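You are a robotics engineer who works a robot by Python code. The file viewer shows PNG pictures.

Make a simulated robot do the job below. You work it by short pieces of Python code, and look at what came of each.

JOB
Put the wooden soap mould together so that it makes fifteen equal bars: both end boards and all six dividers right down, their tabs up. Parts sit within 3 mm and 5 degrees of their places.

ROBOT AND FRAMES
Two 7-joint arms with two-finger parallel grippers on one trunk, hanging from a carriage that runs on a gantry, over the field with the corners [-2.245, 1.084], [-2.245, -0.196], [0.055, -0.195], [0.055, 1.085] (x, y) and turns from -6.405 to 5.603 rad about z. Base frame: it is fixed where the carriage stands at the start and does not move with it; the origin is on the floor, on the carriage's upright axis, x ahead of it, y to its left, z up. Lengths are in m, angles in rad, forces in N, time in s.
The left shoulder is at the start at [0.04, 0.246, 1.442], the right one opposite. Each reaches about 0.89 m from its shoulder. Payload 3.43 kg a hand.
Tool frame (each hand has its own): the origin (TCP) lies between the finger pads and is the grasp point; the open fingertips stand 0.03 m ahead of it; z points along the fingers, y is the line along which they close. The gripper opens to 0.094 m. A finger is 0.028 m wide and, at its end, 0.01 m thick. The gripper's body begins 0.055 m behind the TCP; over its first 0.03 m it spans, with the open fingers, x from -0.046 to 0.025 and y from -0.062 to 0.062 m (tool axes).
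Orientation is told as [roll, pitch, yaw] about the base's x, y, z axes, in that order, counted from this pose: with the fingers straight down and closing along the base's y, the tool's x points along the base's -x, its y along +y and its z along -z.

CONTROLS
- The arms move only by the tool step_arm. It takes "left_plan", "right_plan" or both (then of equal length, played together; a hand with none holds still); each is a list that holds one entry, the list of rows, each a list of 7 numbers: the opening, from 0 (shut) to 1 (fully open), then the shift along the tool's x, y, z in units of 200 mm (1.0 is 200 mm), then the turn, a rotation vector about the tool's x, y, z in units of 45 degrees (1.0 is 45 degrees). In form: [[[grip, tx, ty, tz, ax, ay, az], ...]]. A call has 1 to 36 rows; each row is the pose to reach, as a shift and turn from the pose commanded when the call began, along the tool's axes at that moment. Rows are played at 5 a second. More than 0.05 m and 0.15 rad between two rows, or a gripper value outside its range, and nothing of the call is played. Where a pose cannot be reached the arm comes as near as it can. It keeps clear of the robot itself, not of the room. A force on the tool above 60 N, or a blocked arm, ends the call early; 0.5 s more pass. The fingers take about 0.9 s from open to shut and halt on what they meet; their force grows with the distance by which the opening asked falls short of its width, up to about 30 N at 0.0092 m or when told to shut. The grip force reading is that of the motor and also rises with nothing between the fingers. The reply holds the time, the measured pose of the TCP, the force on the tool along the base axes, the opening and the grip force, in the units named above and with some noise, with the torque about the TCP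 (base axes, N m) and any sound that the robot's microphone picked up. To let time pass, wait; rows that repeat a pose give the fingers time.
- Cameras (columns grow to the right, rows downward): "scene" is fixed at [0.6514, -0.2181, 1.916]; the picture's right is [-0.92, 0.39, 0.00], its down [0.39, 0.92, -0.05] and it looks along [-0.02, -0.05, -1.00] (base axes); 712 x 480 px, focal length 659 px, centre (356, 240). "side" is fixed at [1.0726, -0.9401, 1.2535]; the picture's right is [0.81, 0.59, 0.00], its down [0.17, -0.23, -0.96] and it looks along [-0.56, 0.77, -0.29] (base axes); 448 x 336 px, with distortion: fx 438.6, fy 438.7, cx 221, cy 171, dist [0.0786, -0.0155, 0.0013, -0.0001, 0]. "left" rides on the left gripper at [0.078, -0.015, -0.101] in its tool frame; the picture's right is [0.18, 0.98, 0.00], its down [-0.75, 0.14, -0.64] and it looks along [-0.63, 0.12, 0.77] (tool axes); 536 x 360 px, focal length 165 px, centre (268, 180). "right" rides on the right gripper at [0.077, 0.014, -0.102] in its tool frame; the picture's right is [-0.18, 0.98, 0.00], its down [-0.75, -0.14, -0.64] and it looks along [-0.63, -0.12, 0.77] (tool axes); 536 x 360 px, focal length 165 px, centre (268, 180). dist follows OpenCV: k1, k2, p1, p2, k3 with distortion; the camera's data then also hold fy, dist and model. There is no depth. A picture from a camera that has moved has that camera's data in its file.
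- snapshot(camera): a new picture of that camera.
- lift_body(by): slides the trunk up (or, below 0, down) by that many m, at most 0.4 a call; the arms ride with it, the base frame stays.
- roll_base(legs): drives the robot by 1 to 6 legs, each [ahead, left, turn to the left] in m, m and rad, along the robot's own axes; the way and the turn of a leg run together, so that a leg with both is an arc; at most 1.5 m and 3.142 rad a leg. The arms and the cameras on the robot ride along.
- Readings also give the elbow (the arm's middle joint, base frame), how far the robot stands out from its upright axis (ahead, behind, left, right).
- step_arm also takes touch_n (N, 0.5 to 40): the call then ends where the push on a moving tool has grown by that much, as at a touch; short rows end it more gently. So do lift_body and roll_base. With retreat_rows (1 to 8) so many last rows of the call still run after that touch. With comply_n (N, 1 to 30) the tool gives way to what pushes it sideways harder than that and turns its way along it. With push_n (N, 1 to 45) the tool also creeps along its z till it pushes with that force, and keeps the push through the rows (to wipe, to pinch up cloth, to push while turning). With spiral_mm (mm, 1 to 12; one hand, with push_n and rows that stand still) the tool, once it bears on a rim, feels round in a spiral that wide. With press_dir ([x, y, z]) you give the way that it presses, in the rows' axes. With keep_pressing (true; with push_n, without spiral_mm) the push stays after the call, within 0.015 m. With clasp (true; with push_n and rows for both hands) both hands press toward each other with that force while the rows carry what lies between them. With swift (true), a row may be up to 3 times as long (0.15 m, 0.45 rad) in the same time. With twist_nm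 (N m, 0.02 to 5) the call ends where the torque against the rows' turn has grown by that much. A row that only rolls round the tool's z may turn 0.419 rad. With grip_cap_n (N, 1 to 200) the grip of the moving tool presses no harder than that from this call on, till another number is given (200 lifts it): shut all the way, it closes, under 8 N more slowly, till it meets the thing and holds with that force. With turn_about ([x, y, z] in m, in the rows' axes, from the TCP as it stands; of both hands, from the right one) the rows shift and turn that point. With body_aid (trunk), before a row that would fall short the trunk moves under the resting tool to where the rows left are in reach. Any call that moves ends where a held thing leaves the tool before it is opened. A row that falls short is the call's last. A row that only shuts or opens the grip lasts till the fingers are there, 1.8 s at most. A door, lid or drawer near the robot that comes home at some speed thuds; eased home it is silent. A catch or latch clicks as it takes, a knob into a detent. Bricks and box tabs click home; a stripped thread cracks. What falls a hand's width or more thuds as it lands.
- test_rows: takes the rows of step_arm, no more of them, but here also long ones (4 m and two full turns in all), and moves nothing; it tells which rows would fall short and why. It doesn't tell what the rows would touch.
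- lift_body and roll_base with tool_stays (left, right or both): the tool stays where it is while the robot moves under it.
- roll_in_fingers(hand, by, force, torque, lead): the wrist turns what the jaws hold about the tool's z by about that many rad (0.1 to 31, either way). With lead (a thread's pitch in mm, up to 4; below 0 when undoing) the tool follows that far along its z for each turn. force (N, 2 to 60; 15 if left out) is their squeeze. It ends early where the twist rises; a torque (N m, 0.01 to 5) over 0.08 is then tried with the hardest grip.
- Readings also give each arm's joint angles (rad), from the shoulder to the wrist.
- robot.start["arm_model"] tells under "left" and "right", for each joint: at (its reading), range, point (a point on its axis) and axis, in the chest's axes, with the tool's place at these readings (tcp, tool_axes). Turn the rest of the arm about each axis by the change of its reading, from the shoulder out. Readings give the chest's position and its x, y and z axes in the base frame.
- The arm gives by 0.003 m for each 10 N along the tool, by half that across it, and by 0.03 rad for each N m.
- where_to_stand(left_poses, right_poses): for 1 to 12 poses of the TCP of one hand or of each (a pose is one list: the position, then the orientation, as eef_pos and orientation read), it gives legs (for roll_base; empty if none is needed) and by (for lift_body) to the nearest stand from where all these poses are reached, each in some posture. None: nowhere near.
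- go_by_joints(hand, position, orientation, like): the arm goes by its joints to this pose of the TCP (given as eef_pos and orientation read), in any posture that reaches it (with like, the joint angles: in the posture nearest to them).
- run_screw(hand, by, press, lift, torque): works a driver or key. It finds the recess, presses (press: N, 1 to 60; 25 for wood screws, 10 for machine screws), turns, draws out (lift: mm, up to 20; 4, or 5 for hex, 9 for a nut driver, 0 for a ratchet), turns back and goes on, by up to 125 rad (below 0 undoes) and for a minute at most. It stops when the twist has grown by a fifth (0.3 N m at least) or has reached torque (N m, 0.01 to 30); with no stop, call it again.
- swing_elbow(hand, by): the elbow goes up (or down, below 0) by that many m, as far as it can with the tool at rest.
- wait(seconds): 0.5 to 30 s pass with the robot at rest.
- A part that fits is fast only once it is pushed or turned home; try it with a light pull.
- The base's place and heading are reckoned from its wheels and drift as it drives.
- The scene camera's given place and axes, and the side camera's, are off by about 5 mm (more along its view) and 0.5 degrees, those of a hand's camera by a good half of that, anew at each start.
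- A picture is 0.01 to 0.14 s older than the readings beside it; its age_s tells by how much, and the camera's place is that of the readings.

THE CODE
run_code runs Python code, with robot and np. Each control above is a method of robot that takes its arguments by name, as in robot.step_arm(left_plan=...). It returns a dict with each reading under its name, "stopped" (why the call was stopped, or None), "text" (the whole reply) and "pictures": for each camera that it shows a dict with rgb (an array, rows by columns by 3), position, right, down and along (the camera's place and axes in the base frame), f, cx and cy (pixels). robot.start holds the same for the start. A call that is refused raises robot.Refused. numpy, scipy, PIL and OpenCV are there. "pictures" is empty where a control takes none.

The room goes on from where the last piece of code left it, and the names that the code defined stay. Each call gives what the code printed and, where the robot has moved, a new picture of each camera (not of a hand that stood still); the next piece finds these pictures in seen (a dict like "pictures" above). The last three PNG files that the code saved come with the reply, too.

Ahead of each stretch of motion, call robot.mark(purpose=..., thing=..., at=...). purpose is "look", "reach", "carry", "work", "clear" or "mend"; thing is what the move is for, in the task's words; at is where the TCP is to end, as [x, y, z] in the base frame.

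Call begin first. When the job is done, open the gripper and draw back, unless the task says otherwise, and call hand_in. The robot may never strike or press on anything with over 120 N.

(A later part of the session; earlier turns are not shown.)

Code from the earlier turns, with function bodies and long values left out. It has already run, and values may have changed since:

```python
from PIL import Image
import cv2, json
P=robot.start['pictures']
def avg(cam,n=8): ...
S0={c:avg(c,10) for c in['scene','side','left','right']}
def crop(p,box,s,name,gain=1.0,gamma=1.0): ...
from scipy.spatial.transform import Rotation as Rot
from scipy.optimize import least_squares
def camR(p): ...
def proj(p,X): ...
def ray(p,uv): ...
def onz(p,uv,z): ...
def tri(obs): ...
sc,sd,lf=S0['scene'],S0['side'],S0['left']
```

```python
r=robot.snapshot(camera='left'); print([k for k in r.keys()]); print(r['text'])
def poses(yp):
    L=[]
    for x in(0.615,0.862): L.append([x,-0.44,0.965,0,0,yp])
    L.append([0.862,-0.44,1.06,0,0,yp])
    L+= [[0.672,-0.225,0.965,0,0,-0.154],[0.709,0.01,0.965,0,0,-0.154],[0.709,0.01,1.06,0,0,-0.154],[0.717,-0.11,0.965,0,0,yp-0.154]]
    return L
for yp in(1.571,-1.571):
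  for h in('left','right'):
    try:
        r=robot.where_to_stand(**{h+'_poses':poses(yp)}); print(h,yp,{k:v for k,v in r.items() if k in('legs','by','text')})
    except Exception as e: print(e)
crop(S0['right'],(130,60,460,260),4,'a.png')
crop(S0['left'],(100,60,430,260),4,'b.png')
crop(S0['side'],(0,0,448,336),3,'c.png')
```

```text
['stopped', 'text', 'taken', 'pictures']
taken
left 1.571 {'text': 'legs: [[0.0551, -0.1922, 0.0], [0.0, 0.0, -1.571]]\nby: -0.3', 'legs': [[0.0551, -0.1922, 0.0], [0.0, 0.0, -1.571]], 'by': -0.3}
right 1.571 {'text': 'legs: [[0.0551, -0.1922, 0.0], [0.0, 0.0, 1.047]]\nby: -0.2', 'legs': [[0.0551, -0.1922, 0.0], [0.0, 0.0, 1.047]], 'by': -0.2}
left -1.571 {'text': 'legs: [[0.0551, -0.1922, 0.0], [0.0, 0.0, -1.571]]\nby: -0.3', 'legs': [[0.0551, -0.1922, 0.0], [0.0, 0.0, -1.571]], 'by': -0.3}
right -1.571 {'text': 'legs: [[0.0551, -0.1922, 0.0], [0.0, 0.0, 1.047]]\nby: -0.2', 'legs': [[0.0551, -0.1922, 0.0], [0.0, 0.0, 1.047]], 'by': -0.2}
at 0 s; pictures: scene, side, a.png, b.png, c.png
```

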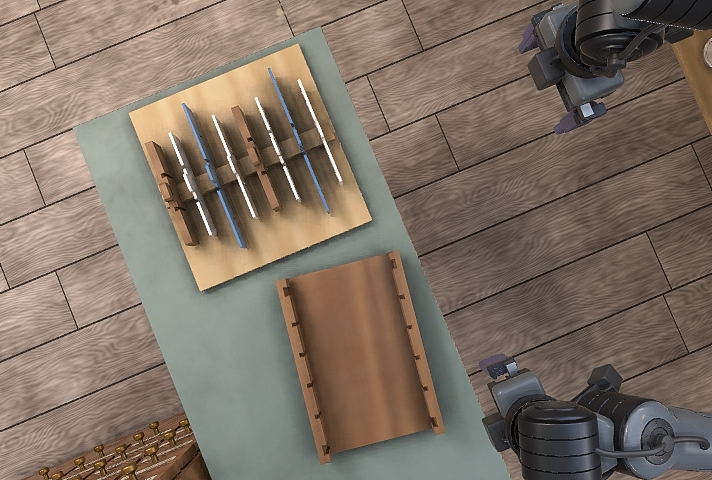

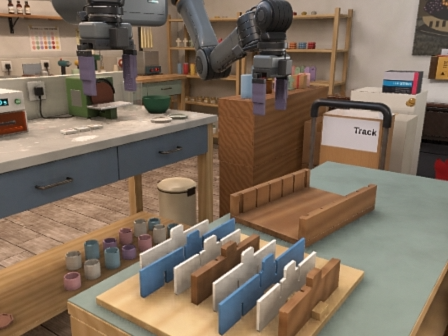

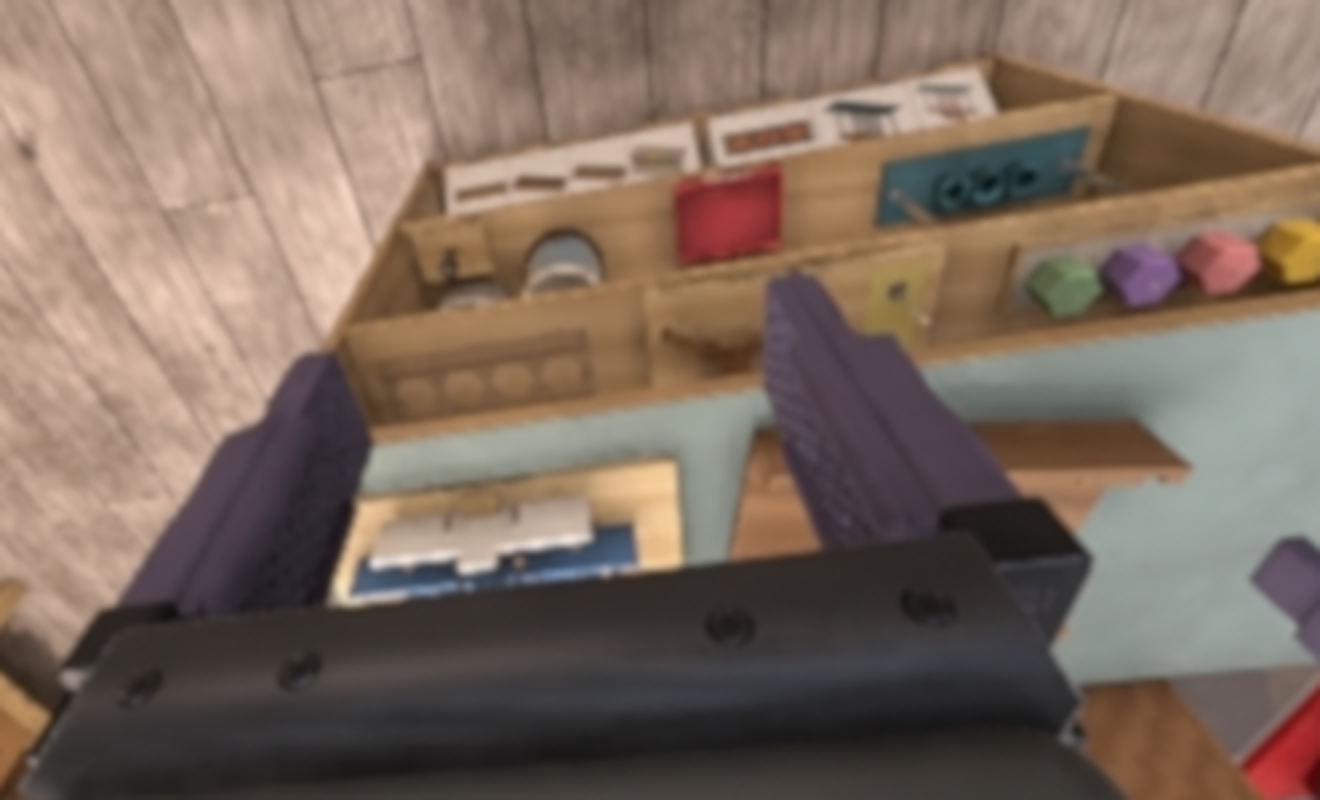

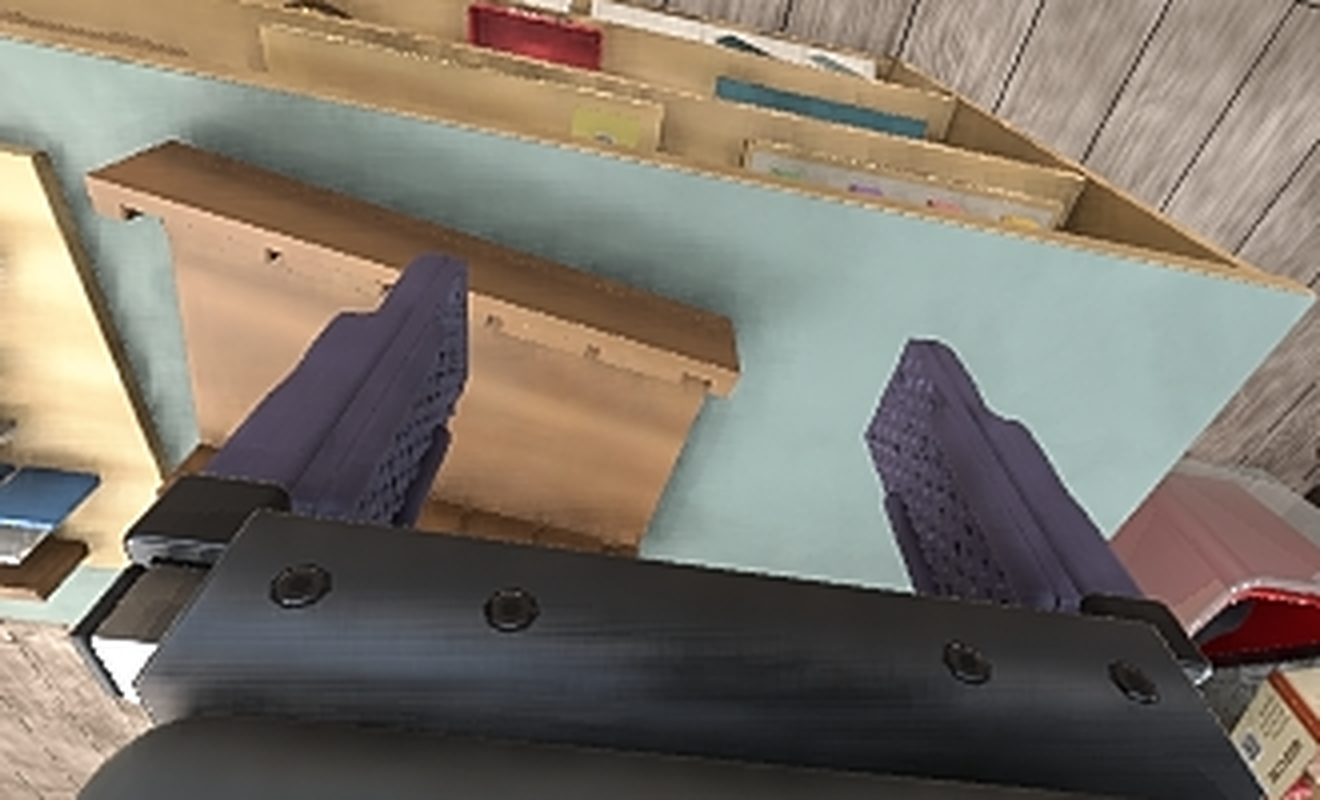

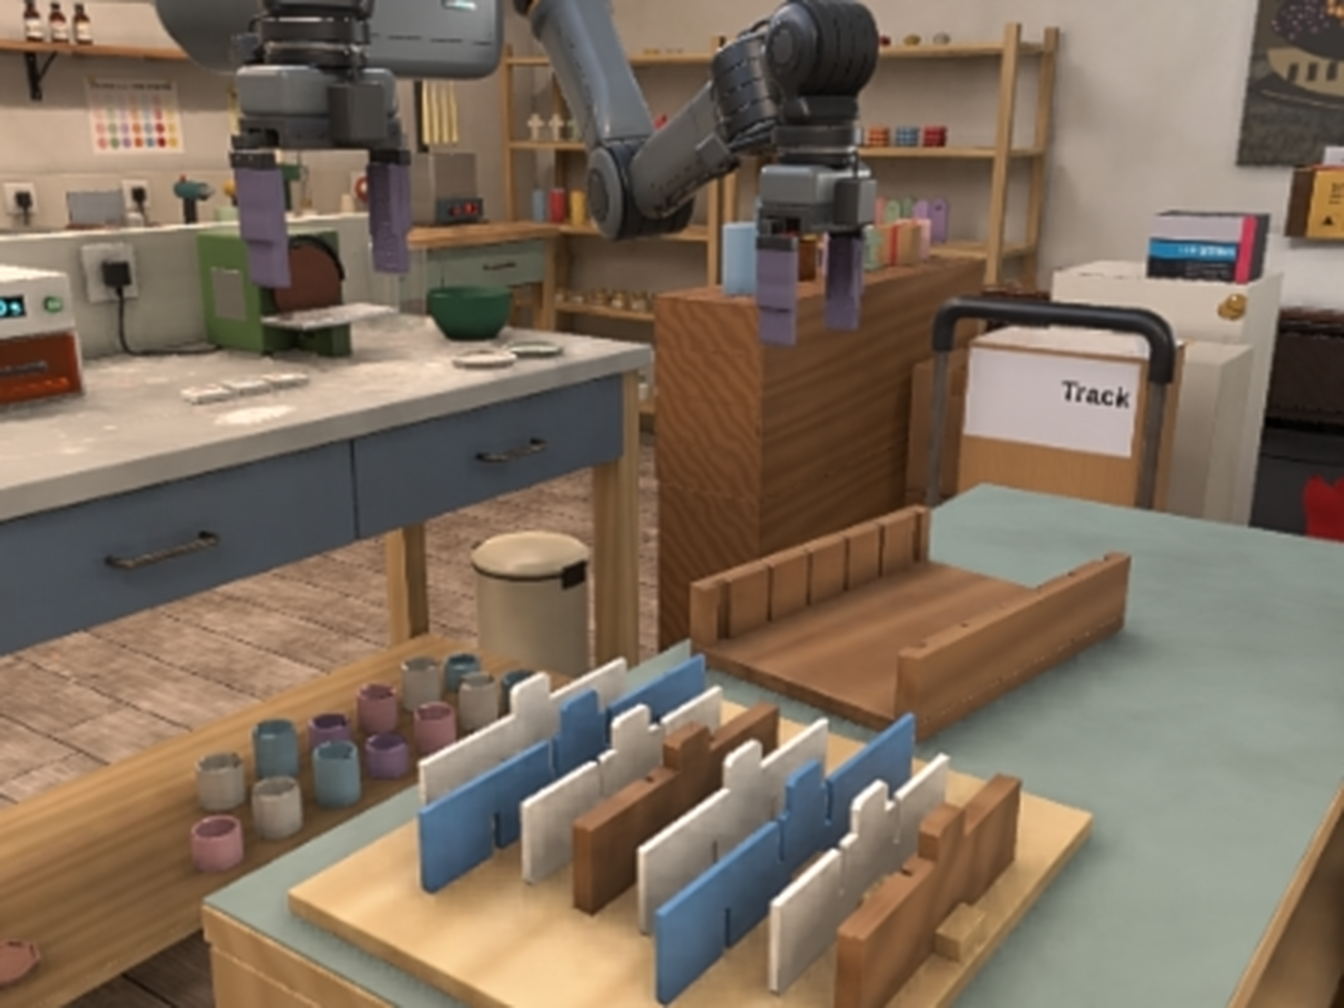

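```python
AM=robot.start['arm_model']
R0=np.array([[-1,0,0],[0,1,0],[0,0,-1.]])
def rpy2R(o): return Rot.from_euler('xyz',o).as_matrix()@R0
def R2rpy(R): return Rot.from_matrix(R@R0.T).as_euler('xyz')
def fk(h,q):
    m=AM[h]; R=np.eye(3); t=np.zeros(3); pts=[]
    for i in range(7):
        a=np.array(m['axis'][i],float);a/=np.linalg.norm(a); p=np.array(m['point'][i])
        pts.append(R@p+t)
        Ri=Rot.from_rotvec(a*(q[i]-m['at'][i])).as_matrix()
        t=t+R@(p-Ri@p); R=R@Ri
    return R@np.array(m['tcp'])+t, R@np.array(m['tool_axes']).T, pts
def ik(h,pos,R,q0,stand,w=0.02):
    x,y,th,z=stand; Rz=Rot.from_euler('z',th).as_matrix()
    p=Rz.T@(np.array(pos)-[x,y,z]); Rr=Rz.T@R
    rg=np.array(AM[h]['range']); mid=rg.mean(1); half=(rg[:,1]-rg[:,0])/2
    def f(q):
        a,b,_=fk(h,q); return np.r_[(a-p)*100,Rot.from_matrix(b@Rr.T).as_rotvec()*20,w*((q-mid)/half)**3*5,w*(q-q0)]
    s=least_squares(f,np.clip(q0,rg[:,0]+1e-3,rg[:,1]-1e-3),bounds=(rg[:,0],rg[:,1]))
    a,b,pts=fk(h,s.x)
    return s.x,np.linalg.norm(s.fun[:6]),Rz@pts[3]+[x,y,z],np.minimum(s.x-rg[:,0],rg[:,1]-s.x).min()
for h,stand in(('left',(0.055,-0.195,-1.571,1.25)),('left',(0.055,-0.195,-1.571,1.142)),('right',(0.055,-0.195,1.047,1.242)),('right',(0.055,-0.195,1.047,1.32))):
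  for yp in (1.571,-1.571):
    print(h,stand,yp); q=np.array(AM[h]['at'])
    for ps in poses(yp):
        q,e,el,mg=ik(h,ps[:3],rpy2R(ps[3:]),q,stand); print('  ',np.round(ps,2)[[0,1,2,5]],np.round(q,2),round(e,3),np.round(el,2),round(mg,2))
```

```text
left (0.055, -0.195, -1.571, 1.25) 1.571
   [ 0.62 -0.44  0.96  1.57] [ 0.39 -0.16  1.34  2.18 -1.47 -2.01 -3.  ] 11.534 [ 0.28 -0.37  0.94] 0.0
   [ 0.86 -0.44  0.96  1.57] [ 1.02  1.31  0.26  0.03 -1.47 -1.3  -3.  ] 2.277 [ 0.63 -0.32  1.23] 0.0
   [ 0.86 -0.44  1.06  1.57] [ 1.29  1.32  0.69  0.03 -1.47 -2.01 -3.  ] 2.848 [ 0.63 -0.31  1.25] 0.0
   [ 0.67 -0.22  0.96 -0.15] [ 0.59  0.9   0.29  0.03 -1.47 -2.01 -3.  ] 39.008 [ 0.57 -0.37  1.1 ] 0.0
   [ 0.71  0.01  0.96 -0.15] [-1.15  1.73 -1.85  1.51  1.47  0.13 -3.  ] 2.605 [ 0.64 -0.25  1.27] 0.0
   [ 0.71  0.01  1.06 -0.15] [-0.48  1.91 -2.51  1.56  1.47  0.37 -3.  ] 3.083 [ 0.63 -0.26  1.35] 0.0
   [ 0.72 -0.11  0.96  1.42] [-0.42  2.21 -1.92  1.92  0.74  0.33 -1.71] 0.0 [ 0.59 -0.3   1.42] 0.36
left (0.055, -0.195, -1.571, 1.25) -1.571
   [ 0.62 -0.44  0.96 -1.57] [ 0.    0.    0.99  2.27 -0.   -2.01 -0.99] 5.995 [ 0.33 -0.25  0.91] 0.0
   [ 0.86 -0.44  0.96 -1.57] [ 0.32  0.71  1.1   1.25 -0.   -2.01 -1.22] 0.21 [ 0.54 -0.32  1.03] 0.0
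   [ 0.86 -0.44  1.06 -1.57] [ 0.38  0.79  1.06  1.3  -0.   -2.01 -1.22] 4.541 [ 0.56 -0.33  1.05] 0.0
   [ 0.67 -0.22  0.96 -0.15] [ 0.   -0.01  1.6   2.28 -0.   -2.01 -0.18] 6.012 [ 0.33 -0.23  0.91] 0.0
   [ 0.71  0.01  0.96 -0.15] [-0.17  0.28  2.14  1.88 -0.   -2.01 -0.7 ] 4.687 [ 0.42 -0.16  0.94] 0.0
   [ 0.71  0.01  1.06 -0.15] [-0.21  0.33  2.15  2.01 -0.   -2.01 -0.7 ] 9.16 [ 0.44 -0.15  0.95] 0.0
   [ 0.72 -0.11  0.96 -1.72] [-0.06  0.18  1.87  2.05 -0.   -2.01 -2.02] 5.435 [ 0.39 -0.21  0.92] 0.0
left (0.055, -0.195, -1.571, 1.142) 1.571
   [ 0.62 -0.44  0.96  1.57] [ 0.4  -0.15  1.23  2.38 -1.36 -2.01 -3.  ] 16.424 [ 0.28 -0.38  0.83] 0.0
   [ 0.86 -0.44  0.96  1.57] [ 1.36  1.32  0.63  0.03 -1.47 -2.01 -3.  ] 2.97 [ 0.63 -0.31  1.15] 0.0
   [ 0.86 -0.44  1.06  1.57] [ 1.91  1.31  0.1   0.03 -1.43 -2.01 -3.  ] 4.86 [ 0.63 -0.31  1.2 ] 0.0
   [ 0.67 -0.22  0.96 -0.15] [ 0.83  1.09  0.27  0.03 -1.47 -2.01 -3.  ] 43.234 [ 0.61 -0.36  1.06] 0.0
   [ 0.71  0.01  0.96 -0.15] [-0.42  1.94 -2.57  1.55  1.47  0.41 -3.  ] 3.066 [ 0.62 -0.26  1.25] 0.0
   [ 0.71  0.01  1.06 -0.15] [-0.28  2.26 -2.57  1.59  1.31  0.74 -3.  ] 3.709 [ 0.57 -0.27  1.34] 0.0
   [ 0.72 -0.11  0.96  1.42] [-0.48  2.39 -2.08  1.94  0.94  0.52 -1.65] 0.0 [ 0.55 -0.33  1.35] 0.18
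left (0.055, -0.195, -1.571, 1.142) -1.571
   [ 0.62 -0.44  0.96 -1.57] [ 0.03  0.05  0.99  2.44 -0.   -2.01 -0.99] 11.366 [ 0.34 -0.26  0.81] 0.0
   [ 0.86 -0.44  0.96 -1.57] [ 0.39  0.81  1.05  1.31 -0.   -2.01 -1.22] 5.078 [ 0.56 -0.33  0.95] 0.0
   [ 0.86 -0.44  1.06 -1.57] [ 0.56  0.97  0.92  1.21 -0.   -2.01 -1.22] 8.535 [ 0.59 -0.34  1.01] 0.0
   [ 0.67 -0.22  0.96 -0.15] [-0.    0.05  1.6   2.45 -0.   -2.01 -0.18] 11.394 [ 0.35 -0.23  0.81] 0.0
   [ 0.71  0.01  0.96 -0.15] [-0.22  0.34  2.15  2.02 -0.   -2.01 -0.7 ] 9.75 [ 0.44 -0.15  0.84] 0.0
   [ 0.71  0.01  1.06 -0.15] [-0.29  0.45  2.18  2.07 -0.   -2.01 -0.7 ] 13.87 [ 0.47 -0.13  0.87] 0.0
   [ 0.72 -0.11  0.96 -1.72] [-0.08  0.25  1.87  2.2  -0.   -2.01 -2.02] 10.617 [ 0.41 -0.2   0.82] 0.0
right (0.055, -0.195, 1.047, 1.242) 1.571
   [ 0.62 -0.44  0.96  1.57] [ 0.62  2.44 -1.51  2.19 -0.68  0.23  0.93] 0.001 [ 0.43 -0.52  1.44] 0.12
   [ 0.86 -0.44  0.96  1.57] [-0.04  1.98 -0.94  1.18 -0.74  0.71  0.78] 0.0 [ 0.58 -0.42  1.35] 0.59
   [ 0.86 -0.44  1.06  1.57] [-0.02  2.14 -0.93  1.2  -0.84  0.85  0.73] 0.0 [ 0.56 -0.41  1.4 ] 0.43
   [ 0.67 -0.22  0.96 -0.15] [ 1.27  1.79 -1.36  2.02 -1.47  0.03  3.  ] 0.148 [ 0.56 -0.49  1.26] 0.0
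   [ 0.71  0.01  0.96 -0.15] [ 1.68  1.06 -1.78  1.36 -1.47  0.12  3.  ] 2.003 [ 0.63 -0.26  1.26] 0.0
   [ 0.71  0.01  1.06 -0.15] [ 2.16  0.95 -2.27  1.37 -1.47  0.42  3.  ] 2.494 [ 0.61 -0.25  1.35] 0.0
   [ 0.72 -0.11  0.96  1.42] [ 1.96  1.4  -2.05  1.7  -1.47  0.05  1.49] 0.001 [ 0.62 -0.38  1.26] 0.0
right (0.055, -0.195, 1.047, 1.242) -1.571
   [ 0.62 -0.44  0.96 -1.57] [ 1.72  2.57 -1.67  1.82 -1.47  0.14  3.  ] 12.359 [ 0.34 -0.62  1.2 ] 0.0
   [ 0.86 -0.44  0.96 -1.57] [ 1.34  1.22 -2.49  0.03 -1.47  1.17  3.  ] 3.009 [ 0.62 -0.33  1.19] 0.0
   [ 0.86 -0.44  1.06 -1.57] [ 1.71  1.25 -2.57  0.03 -1.47  0.92  3.  ] 6.961 [ 0.62 -0.33  1.23] 0.0
   [ 0.67 -0.22  0.96 -0.15] [ 1.27  1.79 -1.36  2.02 -1.47  0.03  3.  ] 0.148 [ 0.56 -0.49  1.26] 0.0
   [ 0.71  0.01  0.96 -0.15] [ 1.68  1.06 -1.78  1.36 -1.47  0.12  3.  ] 2.003 [ 0.63 -0.26  1.26] 0.0
   [ 0.71  0.01  1.06 -0.15] [ 2.16  0.95 -2.27  1.37 -1.47  0.42  3.  ] 2.494 [ 0.61 -0.25  1.35] 0.0
   [ 0.72 -0.11  0.96 -1.72] [ 1.36  0.79 -2.57  0.15 -1.47  1.53  3.  ] 20.414 [ 0.61 -0.19  1.16] 0.0
right (0.055, -0.195, 1.047, 1.32) 1.571
   [ 0.62 -0.44  0.96  1.57] [ 0.02  2.25 -1.48  2.12 -0.09  0.13  1.09] 0.0 [ 0.53 -0.43  1.51] 0.32
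   [ 0.86 -0.44  0.96  1.57] [-0.18  1.82 -0.84  1.1  -0.67  0.64  0.8 ] 0.0 [ 0.59 -0.42  1.38] 0.74
   [ 0.86 -0.44  1.06  1.57] [-0.03  2.01 -0.94  1.19 -0.76  0.73  0.78] 0.0 [ 0.57 -0.42  1.44] 0.56
   [ 0.67 -0.22  0.96 -0.15] [ 0.82  1.75 -1.23  1.96 -1.16 -0.04  3.  ] 0.002 [ 0.57 -0.47  1.35] 0.0
   [ 0.71  0.01  0.96 -0.15] [ 1.24  1.04 -1.35  1.32 -1.47 -0.13  3.  ] 0.586 [ 0.62 -0.26  1.26] 0.0
   [ 0.71  0.01  1.06 -0.15] [ 1.78  1.05 -1.88  1.37 -1.47  0.18  3.  ] 2.19 [ 0.63 -0.26  1.35] 0.0
   [ 0.72 -0.11  0.96  1.42] [ 1.56  1.38 -1.83  1.64 -1.3  -0.02  1.46] 0.001 [ 0.62 -0.37  1.31] 0.17
right (0.055, -0.195, 1.047, 1.32) -1.571
   [ 0.62 -0.44  0.96 -1.57] [-0.92  0.24  1.37  2.   -1.47 -0.49  3.  ] 9.563 [ 0.26 -0.56  1.12] 0.0
   [ 0.86 -0.44  0.96 -1.57] [ 1.06  1.27 -1.25  0.03 -1.47  0.17  2.93] 1.361 [ 0.62 -0.34  1.27] 0.0
   [ 0.86 -0.44  1.06 -1.57] [ 1.39  1.22 -2.57  0.03 -1.47  1.21  3.  ] 3.311 [ 0.62 -0.33  1.27] 0.0
   [ 0.67 -0.22  0.96 -0.15] [ 0.82  1.75 -1.23  1.96 -1.16 -0.04  3.  ] 0.001 [ 0.57 -0.47  1.35] 0.0
   [ 0.71  0.01  0.96 -0.15] [ 1.24  1.04 -1.35  1.32 -1.47 -0.13  3.  ] 0.586 [ 0.62 -0.26  1.26] 0.0
   [ 0.71  0.01  1.06 -0.15] [ 1.78  1.05 -1.88  1.37 -1.47  0.18  3.  ] 2.19 [ 0.63 -0.26  1.35] 0.0
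   [ 0.72 -0.11  0.96 -1.72] [ 1.05  0.76  0.58  0.03 -1.23 -1.76  3.  ] 12.455 [ 0.61 -0.22  1.23] 0.0
at 0 s; pictures: none, as the robot has not moved
```

```python
PS=[[0.72,-0.44,0.965,0,0,1.571],[0.615,-0.44,0.965,0,0,1.571],[0.615,-0.44,1.05,0,0,1.571],[0.862,-0.44,0.965,0,0,1.571],[0.862,-0.44,1.05,0,0,1.571],
    [0.717,-0.11,1.04,0,0,1.417],[0.664,-0.10,0.965,0,0,1.417],[0.672,-0.225,1.04,0,0,2.988],[0.709,0.01,1.04,0,0,2.988],[0.709,0.01,0.965,0,0,2.988]]
res=[]
for th in(0.5,0.65,0.8,0.95,1.1):
  for z in(1.28,1.34,1.40,1.44):
    for y in(-0.195,-0.12):
      q=np.array([0.0,2.1,-1.2,1.8,-0.4,0.3,1.0]); E=[];M=[];Q=[]
      for ps in PS:
        q,e,el,mg=ik('right',ps[:3],rpy2R(ps[3:]),q,(0.055,y,th,z)); E.append(e);M.append(mg);Q.append(q)
      Q=np.array(Q); res.append((th,z,y,max(E),min(M),Q[:,3].min()))
      print(np.round(res[-1],2))
```

```text
[ 0.5   1.28 -0.2  12.5   0.    0.84]
[ 0.5   1.28 -0.12  7.94  0.    0.8 ]
[ 0.5   1.34 -0.2   0.52  0.    0.28]
[ 0.5   1.34 -0.12 10.41  0.    0.91]
[ 0.5   1.4  -0.2   1.13  0.    0.22]
[ 0.5   1.4  -0.12  0.99  0.    0.18]
[ 0.5   1.44 -0.2   1.83  0.    0.19]
[ 0.5   1.44 -0.12  2.28  0.    0.16]
[ 0.65  1.28 -0.2   7.23  0.    0.97]
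[ 0.65  1.28 -0.12  0.21  0.    0.34]
[ 0.65  1.34 -0.2   9.7   0.    0.99]
[ 0.65  1.34 -0.12 13.59  0.    0.03]
[ 0.65  1.4  -0.2   0.    0.13  0.39]
[ 0.65  1.4  -0.12  1.58  0.    0.44]
[ 0.65  1.44 -0.2   0.    0.03  0.43]
[ 0.65  1.44 -0.12  0.08  0.    0.19]
[ 0.8   1.28 -0.2   0.    0.    0.73]
[ 0.8   1.28 -0.12  2.84  0.    0.51]
[ 0.8   1.34 -0.2   0.    0.07  0.65]
[ 0.8   1.34 -0.12  0.    0.    0.48]
[ 0.8   1.4  -0.2   0.    0.19  0.51]
[ 0.8   1.4  -0.12  0.    0.16  0.4 ]
[ 0.8   1.44 -0.2   0.    0.27  0.43]
[ 0.8   1.44 -0.12  0.    0.21  0.34]
[ 0.95  1.28 -0.2   0.    0.04  0.81]
[ 0.95  1.28 -0.12  0.    0.09  0.98]
[ 0.95  1.34 -0.2   0.5   0.    0.79]
[ 0.95  1.34 -0.12  0.    0.    0.55]
[ 0.95  1.4  -0.2   0.    0.16  0.68]
[ 0.95  1.4  -0.12  0.    0.17  0.51]
[ 0.95  1.44 -0.2   0.    0.27  0.57]
[ 0.95  1.44 -0.12  0.    0.26  0.44]
[ 1.1   1.28 -0.2   0.    0.    1.15]
[ 1.1   1.28 -0.12  0.    0.13  1.08]
[ 1.1   1.34 -0.2   0.    0.    1.09]
[ 1.1   1.34 -0.12  0.    0.04  0.98]
[ 1.1   1.4  -0.2   0.    0.15  0.9 ]
[ 1.1   1.4  -0.12  0.    0.17  0.79]
[ 1.1   1.44 -0.2   0.    0.25  0.75]
[ 1.1   1.44 -0.12  0.    0.19  0.43]
at 0 s; pictures: none, as the robot has not moved
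```

```python
import copy, time
from scipy.ndimage import map_coordinates
from scipy.special import erf
def Rz(a): return Rot.from_euler('z',a).as_matrix()
KIND=['wb','bl','wt','en','wb','bl','wt','en']
G=dict(mx=0.6905,my=-0.1074,mz=0.889,ma=-0.154,Wi=0.079,tw=0.015,H=0.050,Lh=0.138,tb=0.012,gd=0.006,gw=0.0055,pit=0.046,ve=0.119,gwe=0.0135,
       Lw=0.0835,Lb=0.117,Le=0.0835,Hp=0.049,td=0.004,te=0.012,tabw=0.015,tabh=0.022,sp=0.027,rz=0.889,rx=0.7375,ry=-0.44,ra=0.0,rW=0.145,rL=0.151)
for i in range(8): G.update({f'x{i}':0.615+0.0352*i,f'y{i}':-0.441,f'a{i}':np.pi/2,f'l{i}':0.0})
def mould_boxes(g):
    B=[];Wi,Wo,H,L=g['Wi'],g['Wi']+g['tw'],g['H'],g['Lh']
    B.append(((-Wo,-L,-g['tb']),(Wo,L,0)))
    gs=[(-g['ve'],g['gwe'])]+[(k*g['pit'],g['gw']) for k in(-1.5,-.5,.5,1.5)]+[(g['ve'],g['gwe'])]
    cuts=[-L]+[c+s*w/2 for c,w in gs for s in(-1,1)]+[L]
    for s in(-1,1):
        a,b=sorted((s*(Wi+g['gd']),s*Wo)); B.append(((a,-L,0),(b,L,H)))
        a,b=sorted((s*Wi,s*(Wi+g['gd'])))
        for k in range(7): B.append(((a,cuts[2*k],0),(b,cuts[2*k+1],H)))
    E=[]
    for s in(-1,1):
        E+=[((s*Wo,-L,H),(s*Wo,L,H)),((s*Wo,-L,-g['tb']),(s*Wo,L,-g['tb']))]
        E+=[((-Wi,s*L,0),(Wi,s*L,0))]
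        for t in(-1,1):
            E+=[((s*Wi,t*L,H),(s*Wo,t*L,H)),((s*Wo,t*L,-g['tb']),(s*Wo,t*L,H)),((s*Wi,t*L,0),(s*Wi,t*L,H))]
        for k in range(7): E.append(((s*Wi,cuts[2*k],H),(s*Wi,cuts[2*k+1],H)))
        for k in range(1,13):
            E.append(((s*Wi,cuts[k],H),(s*(Wi+g['gd']),cuts[k],H))); E.append(((s*Wi,cuts[k],0),(s*Wi,cuts[k],H)))
        for k in range(6): E.append(((s*(Wi+g['gd']),cuts[2*k+1],H),(s*(Wi+g['gd']),cuts[2*k+2],H)))
    return np.array(B,float),np.array(E,float)
def part_boxes(g,kind):
    # x along the length, y thickness, z up from the bottom; grooves of an end board face +y
    L={'wb':g['Lw'],'wt':g['Lw'],'bl':g['Lb'],'en':g['Le']}[kind]; t=(g['te'] if kind=='en' else g['td'])/2; H=g['Hp']; w=g['gw']/2
    sl={'wb':[(-g['sp'],'b'),(g['sp'],'b')],'wt':[(-g['sp'],'t'),(g['sp'],'t')],'en':[(-g['sp'],'g'),(g['sp'],'g')],
        'bl':[(-1.5*g['pit'],'b'),(-.5*g['pit'],'t'),(.5*g['pit'],'t'),(1.5*g['pit'],'b')]}[kind]
    B=[];E=[];x0=-L
    for c,k in sl:
        B.append(((x0,-t,0),(c-w,t,H))); x0=c+w
        B.append({'b':((c-w,-t,H/2),(c+w,t,H)),'t':((c-w,-t,0),(c+w,t,H/2)),'g':((c-w,-t,0),(c+w,t-g['gd'],H))}[k])
        z0,z1={'b':(0,H/2),'t':(H/2,H),'g':(0,H)}[k]
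        for sy in((1,) if k=='g' else(-1,1)):
            for sx in(-1,1): E.append(((c+sx*w,sy*t,z0+.002),(c+sx*w,sy*t,z1-.002)))
    B.append(((x0,-t,0),(L,t,H))); tw=g['tabw'];T=H+g['tabh']
    B.append(((-tw,-t,H),(tw,t,T)))
    c=max(c for c,k in sl if k!='b')+w+.002 if kind!='wb' else tw+.002
    for sy in(-1,1):
        for sx in(-1,1):
            E+=[((sx*c,sy*t,H),(sx*(L-.002),sy*t,H)),((sx*L,sy*t,.006),(sx*L,sy*t,H-.002)),((sx*tw,sy*t,H+.002),(sx*tw,sy*t,T-.005)),((sx*.03,sy*t,0),(sx*(L-.006),sy*t,0))]
        E.append(((-tw+.005,sy*t,T),(tw-.005,sy*t,T)))
    if kind=='en':
        for sx in(-1,1): E.append(((sx*L,-t,H),(sx*L,t,H)))
    return np.array(B,float),np.array(E,float)
def objects(g,view):
    st=view['state']; O={}
    mk=view.get('mould','')
    Rm=Rz(g['ma'+mk]); tm=np.array([g['mx'+mk],g['my'+mk],g['mz']])
    O['m']=(Rm,tm)+mould_boxes(g)
    W,L=g['rW'],g['rL']
    O['r']=(Rz(g['ra']),np.array([g['rx'],g['ry'],g['rz']]),np.array([((-W,-L,-.012),(W,L,0)),((-W+.003,-.015,0),(W-.003,.015,.015))]),
            np.array([((-W,s*L,0),(W,s*L,0)) for s in(-1,1)]+[((s*W,-L,0),(s*W,L,0)) for s in(-1,1)]))
    for i in range(8):
        s=st.get(i,'rack')
        if s=='rack': R=Rz(g[f'a{i}'])@Rot.from_euler('x',g[f'l{i}']).as_matrix(); t=np.array([g[f'x{i}'],g[f'y{i}'],g['rz']])
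        elif s=='held':
            Rt,tt=view['tool']; R=Rt@Rot.from_rotvec([g[f'hrx{i}'],g[f'hry{i}'],g[f'hrz{i}']]).as_matrix()@view['Rh']; t=tt+Rt@np.array([g[f'hx{i}'],g[f'hy{i}'],g[f'hz{i}']])
        else: R=Rm@Rz(g[f'pa{i}']); t=tm+Rm@np.array([g[f'pu{i}'],g[f'pv{i}'],g[f'pz{i}']])
        O[i]=(R,t)+part_boxes(g,KIND[i])
    return O
def camof(g,view):
    p=view['p']; c=view['cam']; q={k:v for k,v in p.items() if k not in('rgb','f32')}
    R=camR(p); d=np.array([g.get(c+'_t%d'%k,0) for k in range(3)]); w=np.array([g.get(c+'_r%d'%k,0) for k in range(3)])
    q['position']=np.array(p['position'])+R.T@d; R=Rot.from_rotvec(w).as_matrix()@R
    q['right'],q['down'],q['along']=R; return q
def rays(p,uv):
    x=(uv[:,0]-p['cx'])/p['f']; y=(uv[:,1]-p['cy'])/p.get('fy',p['f'])
    if p.get('dist') is not None:
        q=cv2.undistortPoints(np.stack([x,y],1)[:,None,:],np.eye(3),np.array(p['dist'],float))[:,0]; x,y=q.T
    d=np.stack([x,y,np.ones_like(x)],1)@camR(p); return d/np.linalg.norm(d,axis=1)[:,None]
def cast(O,o,D):
    best=np.full(len(D),9.); fid=np.zeros(len(D),np.int64)
    for n,(k,(R,t,B,E)) in enumerate(O.items()):
        oo=R.T@(o-t); dd=D@R; inv=1/np.where(np.abs(dd)<1e-9,1e-9,dd)
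        lo=B[:,0].min(0);hi=B[:,1].max(0); a=(lo-oo)*inv;b=(hi-oo)*inv
        idx=np.nonzero(np.minimum(a,b).max(1)<np.maximum(a,b).min(1))[0]
        if not len(idx): continue
        iv=inv[idx]
        for lo,hi in B:
            a=(lo-oo)*iv;b=(hi-oo)*iv; mn=np.minimum(a,b); tn=mn.max(1); tf=np.maximum(a,b).min(1)
            m=(tn<tf)&(tn>0)&(tn<best[idx]-1e-7)
            if not m.any(): continue
            ax=mn[m].argmax(1); pl=np.where(iv[m][np.arange(m.sum()),ax]>0,lo[ax],hi[ax])
            best[idx[m]]=tn[m]; fid[idx[m]]=(n+1)*1000000+ax*100000+np.round(pl*1e4).astype(int)+50000
    return best,fid
def overlay(g,view,box,s,name=None,gain=1.2,gamma=0.8,only=None,img=None):
    p=camof(g,view);O=objects(g,view)
    a=view['p']['rgb'] if img is None else img; a=(np.clip(a/255.*gain,0,1)**gamma*255).astype(np.uint8)
    im=np.array(Image.fromarray(a).crop(box).resize(((box[2]-box[0])*s,(box[3]-box[1])*s),Image.BICUBIC))
    for k,(R,t,B,E) in O.items():
        if only is not None and k not in only: continue
        X=np.concatenate([np.linspace(a,b,max(3,int(np.linalg.norm(b-a)/.0015))) for a,b in E])@R.T+t
        D=X-p['position']; d=np.linalg.norm(D,axis=1); be,_=cast(O,p['position'],D/d[:,None])
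        ok=(be>d-.0005)&(D@camR(p)[2]>.02); uv=proj(p,X[ok])
        for u,v in (uv-box[:2])*s:
            if 0<=u<im.shape[1] and 0<=v<im.shape[0]: cv2.circle(im,(int(u),int(v)),1,(255,0,0) if k!='m' else (0,255,0),-1)
    if name: Image.fromarray(im).save(name)
    return im
V0={c:dict(p=S0[c],cam=c,state={}) for c in S0}
overlay(G,V0['scene'],(120,30,460,475),3,'a.png'); overlay(G,V0['side'],(90,155,400,336),4,'b.png'); overlay(G,V0['left'],(0,70,300,230),5,'c.png');
```

```text
at 0 s; pictures: a.png, b.png, c.png
```

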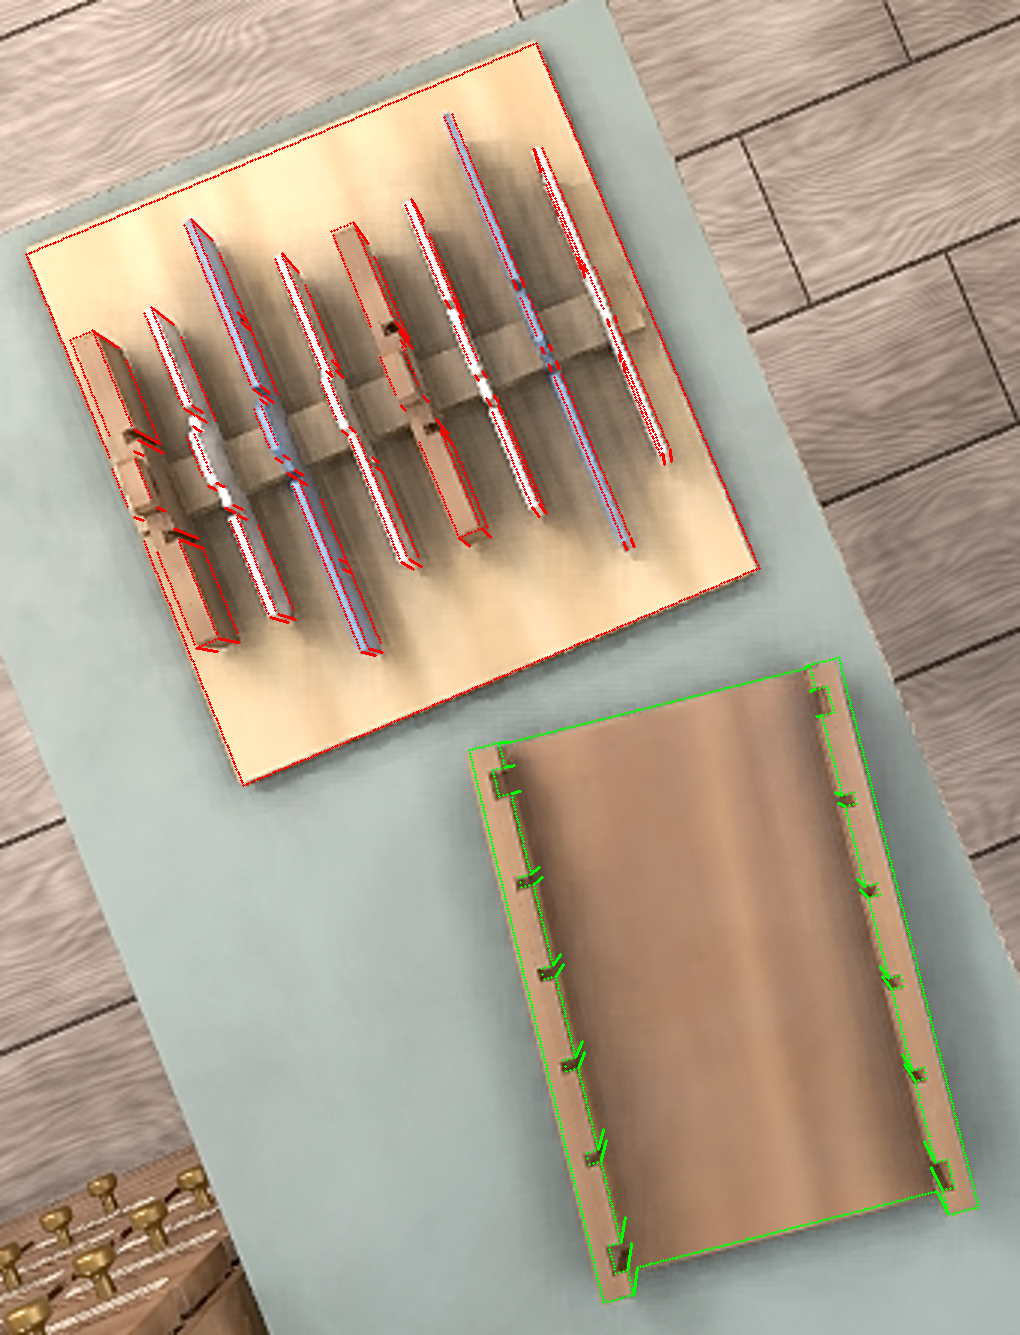

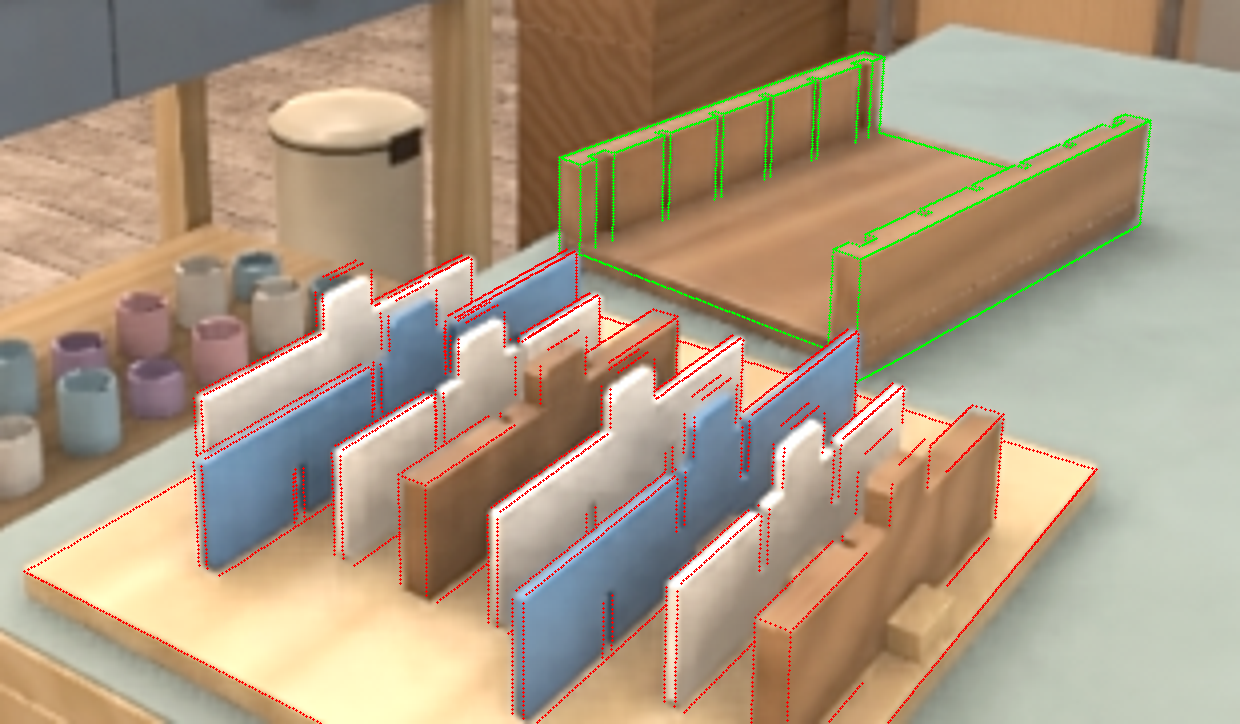

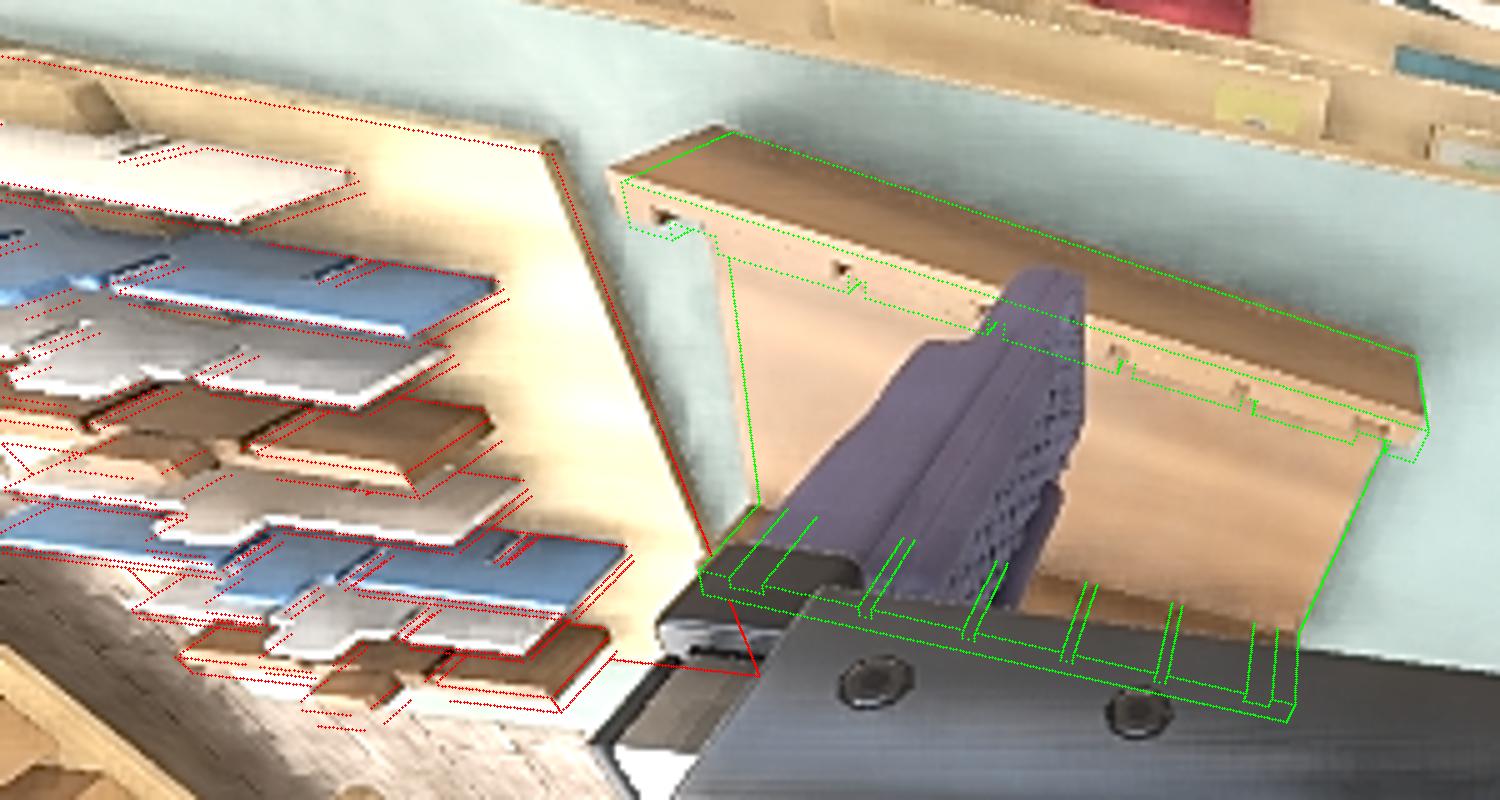

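```python
SIG=dict(scene=0.5,side=0.8,left=0.5,right=1.05)
def armmask(view):
    a=view['p']['f32']; r,g,b=a[...,0],a[...,1],a[...,2]
    m=((b>g+6)&(r>g-3)&(r<190))|((a.max(2)<105)&(b>r-10))
    m=cv2.morphologyEx(m.astype(np.uint8),cv2.MORPH_OPEN,np.ones((3,3),np.uint8))
    m=cv2.morphologyEx(m,cv2.MORPH_CLOSE,np.ones((7,7),np.uint8))
    if view['cam'] in('left','right'):
        H,W=m.shape; yy,xx=np.mgrid[:H,:W]; sg=1 if view['cam']=='left' else -1
        m|=(yy>197+sg*(xx-268)*0.125)&(np.abs(xx-268)<135+(yy-200)*.8)
    for poly in view.get('mask',[]): cv2.fillPoly(m,[np.array(poly,np.int32)],1)
    return cv2.dilate(m,np.ones((3,3),np.uint8))
def measure(g,view,rng=2.0,seg=7):
    p=camof(g,view);O=objects(g,view); o=p['position']; img=view['p']['f32']; sg=SIG[view['cam']]
    if 'M' not in view: view['M']=armmask(view)
    M=view['M']; Hh,Ww=M.shape; C=[]
    for k,(R,t,B,E) in O.items():
        if k in view.get('skip',()): continue
        Ew=E@R.T+t
        for e,(a,b) in enumerate(Ew):
            if min((a-o)@p['along'],(b-o)@p['along'])<.03: continue
            ua,ub=proj(p,[a,b]); Lp=np.linalg.norm(ub-ua)
            if Lp<3.5 or Lp>1500: continue
            n=max(1,int((Lp-2)/seg)); mg=1.2/Lp
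            for j in range(n):
                s0=mg+(1-2*mg)*j/n; s1=mg+(1-2*mg)*(j+1)/n; C.append((k,e,(s0+s1)/2,a+(b-a)*s0,a+(b-a)*s1))
    if not C: return []
    A=np.array([c[3] for c in C]);Bb=np.array([c[4] for c in C]); ok=np.ones(len(C),bool)
    for X in(A,Bb):
        D=X-o;d=np.linalg.norm(D,axis=1); ok&=cast(O,o,D/d[:,None])[0]>d-.0004
    UA=proj(p,A);UB=proj(p,Bb); U=proj(p,(A+Bb)/2)
    ok&=(U[:,0]>8)&(U[:,0]<Ww-8)&(U[:,1]>8)&(U[:,1]<Hh-8)
    idx=np.nonzero(ok)[0]; T=UB-UA; N=np.stack([-T[:,1],T[:,0]],1)/np.linalg.norm(T,axis=1)[:,None]
    Wn=2.0+2*sg+rng*.6; tf=np.arange(-Wn-1,Wn+1.01,.1)+.05; tt=np.arange(-Wn,Wn+.01,.5)
    F=cast(O,o,rays(p,(U[idx,None,:]+tf[None,:,None]*N[idx,None,:]).reshape(-1,2)))[1].reshape(len(idx),-1)
    ss=np.arange(-rng,rng+.001,.1); out=[]
    for f,i in zip(F,idx):
        tr=(tf[1:]+tf[:-1])[f[1:]!=f[:-1]]/2
        if not len(tr) or np.abs(tr).min()>.2: continue
        tr=tr-tr[np.abs(tr).argmin()]; t2=[0.]
        for x in sorted(tr,key=abs):
            if min(abs(x-y) for y in t2)>.6: t2.append(x)
        tr=np.array(t2)
        if len(tr)>4: continue
        al=np.linspace(0,1,max(3,int(np.linalg.norm(T[i]))+1))
        Pp=UA[i]+al[:,None,None]*T[i]+tt[None,:,None]*N[i]-.5
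        xi=np.clip(np.round(Pp[...,0]).astype(int),0,Ww-1);yi=np.clip(np.round(Pp[...,1]).astype(int),0,Hh-1)
        if M[yi,xi].any(): continue
        I=np.stack([map_coordinates(img[...,c],[Pp[...,1],Pp[...,0]],order=1,mode='nearest').mean(0) for c in range(3)],1)
        se=np.sqrt(sg*sg+.17)*1.4142
        Bs=.5*erf((tt[None,:,None]-tr[None,None,:]-ss[:,None,None])/se)
        Bs=np.concatenate([Bs,np.ones(Bs.shape[:2]+(1,)),np.broadcast_to((tt/Wn*.3)[None,:,None],Bs.shape[:2]+(1,))],2)
        reg=np.diag([.01]*len(tr)+[0,.05]); BtI=np.einsum('stk,tc->skc',Bs,I)
        co=np.linalg.solve(np.einsum('stk,stl->skl',Bs,Bs)+reg,BtI); sse=(I*I).sum()-(co*BtI).sum((1,2))
        j=sse.argmin()
        if j<2 or j>len(ss)-3: continue
        cv_=(sse[j-2]+sse[j+2]-2*sse[j])/.04; s=ss[j]-.1*.5*(sse[j+1]-sse[j-1])/(sse[j+1]+sse[j-1]-2*sse[j]+1e-9)
        con=np.linalg.norm(co[j,0])
        if con<14: continue
        sd=np.sqrt((sse[j]+60)/8/(cv_/2+1e-9))
        if sd>.6: continue
        out.append((C[i][0],C[i][1],C[i][2],U[i]+s*N[i],N[i],np.sqrt((sd*sd+.15**2)*len(tr)),s))
    return out
def pack(ms):
    d={}
    for m in ms: d.setdefault(m[0],[]).append(m)
    return {k:tuple(np.array([m[j] for m in v]) for j in range(1,6)) for k,v in d.items()}
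def resid(g,view,pk):
    if not pk: return np.zeros(0)
    p=camof(g,view);O=objects(g,view);out=[]
    for k,(e,s,U,N,sd) in pk.items():
        R,t,B,E=O[k]; X=(E[e,0]+(E[e,1]-E[e,0])*s[:,None])@R.T+t
        out.append(((proj(p,X)-U)*N).sum(1)/sd)
    return np.concatenate(out)
def fit(g,views,pri,rngs=(2.5,1.5,1.2),verbose=True,extra=None):
    # pri: name -> (mean or None, sd)
    g=dict(g); names=list(pri)
    for n in names: g.setdefault(n,0.0)
    mu=np.array([g[n] if pri[n][0] is None else pri[n][0] for n in names]); sdv=np.array([pri[n][1] for n in names])
    for rng in rngs:
        MS=[measure(g,v,rng) for v in views]; PK=[pack(m) for m in MS]
        def f(x):
            gg=dict(g); gg.update(zip(names,x)); return np.concatenate([resid(gg,v,pk)*v.get('w',1) for v,pk in zip(views,PK)]+([extra(gg)] if extra else []))
        x=np.array([g[n] for n in names]); r0=f(x); J=np.stack([(f(x+1e-5*np.eye(len(x))[j])-r0)/1e-5 for j in range(len(x))],1)
        ne=len(extra(g)) if extra else 0
        for it in range(12):
            r=f(x); c=max(1.5,8*.7**it); w=1/(1+(r/c)**2)
            if ne: w[-ne:]=1
            Hs=J.T@(J*w[:,None])*.4+np.diag(1/sdv**2); x=x-np.linalg.solve(Hs,J.T@(w*r)*.4+(x-mu)/sdv**2)
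        g.update(zip(names,x))
    cov=np.linalg.inv(Hs); sd=dict(zip(names,np.sqrt(np.diag(cov))))
    if verbose:
        print([(v['cam'],len(m),round(float(np.median(np.abs(resid(g,v,pk)))),2) if m else None) for v,m,pk in zip(views,MS,PK)])
        print('  '.join(f'{n}={g[n]*1e3:.1f}±{sd[n]*1e3:.1f}' for n in names if verbose is True or any(n.startswith(q) for q in verbose)))
    return g,sd
def campri(c,t,r): return {**{c+'_t%d'%k:(0,t) for k in range(3)},**{c+'_r%d'%k:(0,r) for k in range(3)}}
G['tabh']=0.016;G['Hp']=0.048;G['H']=0.049;G['mz']=0.890
DIM={n:(G[n],0.002) for n in 'Wi tw H Lh tb gd pit ve gwe Lw Lb Le Hp te tabw tabh sp rW rL'.split()}; DIM['gw']=(0.0055,0.0007); DIM['td']=(0.004,0.0005)
POSE={n:(None,0.02) for n in 'mx my mz rz rx ry'.split()}; POSE.update(ma=(None,.05),ra=(None,.05))
RK={}
for i in range(8): RK.update({f'x{i}':(None,.01),f'y{i}':(None,.01),f'a{i}':(None,.03),f'l{i}':(0,.01)})
# rough start for the left camera: about 2 px off in both directions
G['left_r0']=0.012;G['left_r1']=-0.006
t0=time.time()
G1,sd=fit(G,[V0['scene'],V0['side'],V0['left']],{**DIM,**POSE,**RK,**campri('scene',.005,.009),**campri('side',.005,.009),**campri('left',.003,.005)},rngs=(3,2,1.5,1.2))
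print(time.time()-t0)
overlay(G1,V0['scene'],(120,30,460,475),3,'a.png'); overlay(G1,V0['side'],(90,155,400,336),4,'b.png'); overlay(G1,V0['left'],(0,70,300,230),5,'c.png');
```

```text
[('scene', 396, 0.28), ('side', 278, 0.32), ('left', 199, 0.28)]
Wi=79.0±0.3  tw=14.9±0.2  H=45.6±0.3  Lh=137.9±0.5  tb=12.0±2.0  gd=6.5±0.2  pit=46.1±0.2  ve=119.1±0.5  gwe=14.2±0.3  Lw=82.8±0.4  Lb=117.0±0.5  Le=82.7±0.3  Hp=45.5±0.2  te=12.0±0.1  tabw=13.8±0.3  tabh=16.2±0.2  sp=27.1±0.4  rW=144.7±0.5  rL=152.3±0.5  gw=5.6±0.3  td=3.9±0.1  mx=688.8±2.1  my=-108.5±2.1  mz=893.7±2.8  rz=891.3±2.8  rx=737.4±2.0  ry=-442.3±2.0  ma=-143.1±3.1  ra=2.0±3.1  x0=616.1±2.0  y0=-443.0±2.1  a0=1571.8±3.8  l0=-10.5±6.0  x1=650.4±2.0  y1=-442.1±2.1  a1=1572.9±3.2  l1=0.0±4.1  x2=685.4±2.0  y2=-442.5±2.1  a2=1572.9±3.9  l2=4.2±6.3  x3=720.5±2.0  y3=-442.3±2.0  a3=1573.6±3.4  l3=2.3±5.5  x4=755.6±2.0  y4=-442.4±2.1  a4=1572.2±3.6  l4=-1.8±5.3  x5=790.6±2.1  y5=-442.3±2.1  a5=1572.5±3.6  l5=-2.5±8.6  x6=825.8±2.1  y6=-442.6±2.1  a6=1572.1±3.6  l6=-5.5±4.6  x7=860.5±2.1  y7=-442.4±2.1  a7=1573.9±3.4  l7=-1.9±6.6  scene_t0=6.1±2.6  scene_t1=-1.8±2.7  scene_t2=-0.4±3.0  scene_r0=-0.8±2.2  scene_r1=4.9±2.0  scene_r2=6.7±3.0  side_t0=-0.9±3.0  side_t1=0.6±2.6  side_t2=-1.1±3.1  side_r0=-0.8±1.1  side_r1=1.4±2.9  side_r2=2.1±1.2  left_t0=0.9±2.3  left_t1=1.8±2.3  left_t2=1.8±2.2  left_r0=2.6±2.1  left_r1=1.2±2.3  left_r2=0.6±2.4
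8.15839433670044
at 0 s; pictures: a.png, b.png, c.png
```

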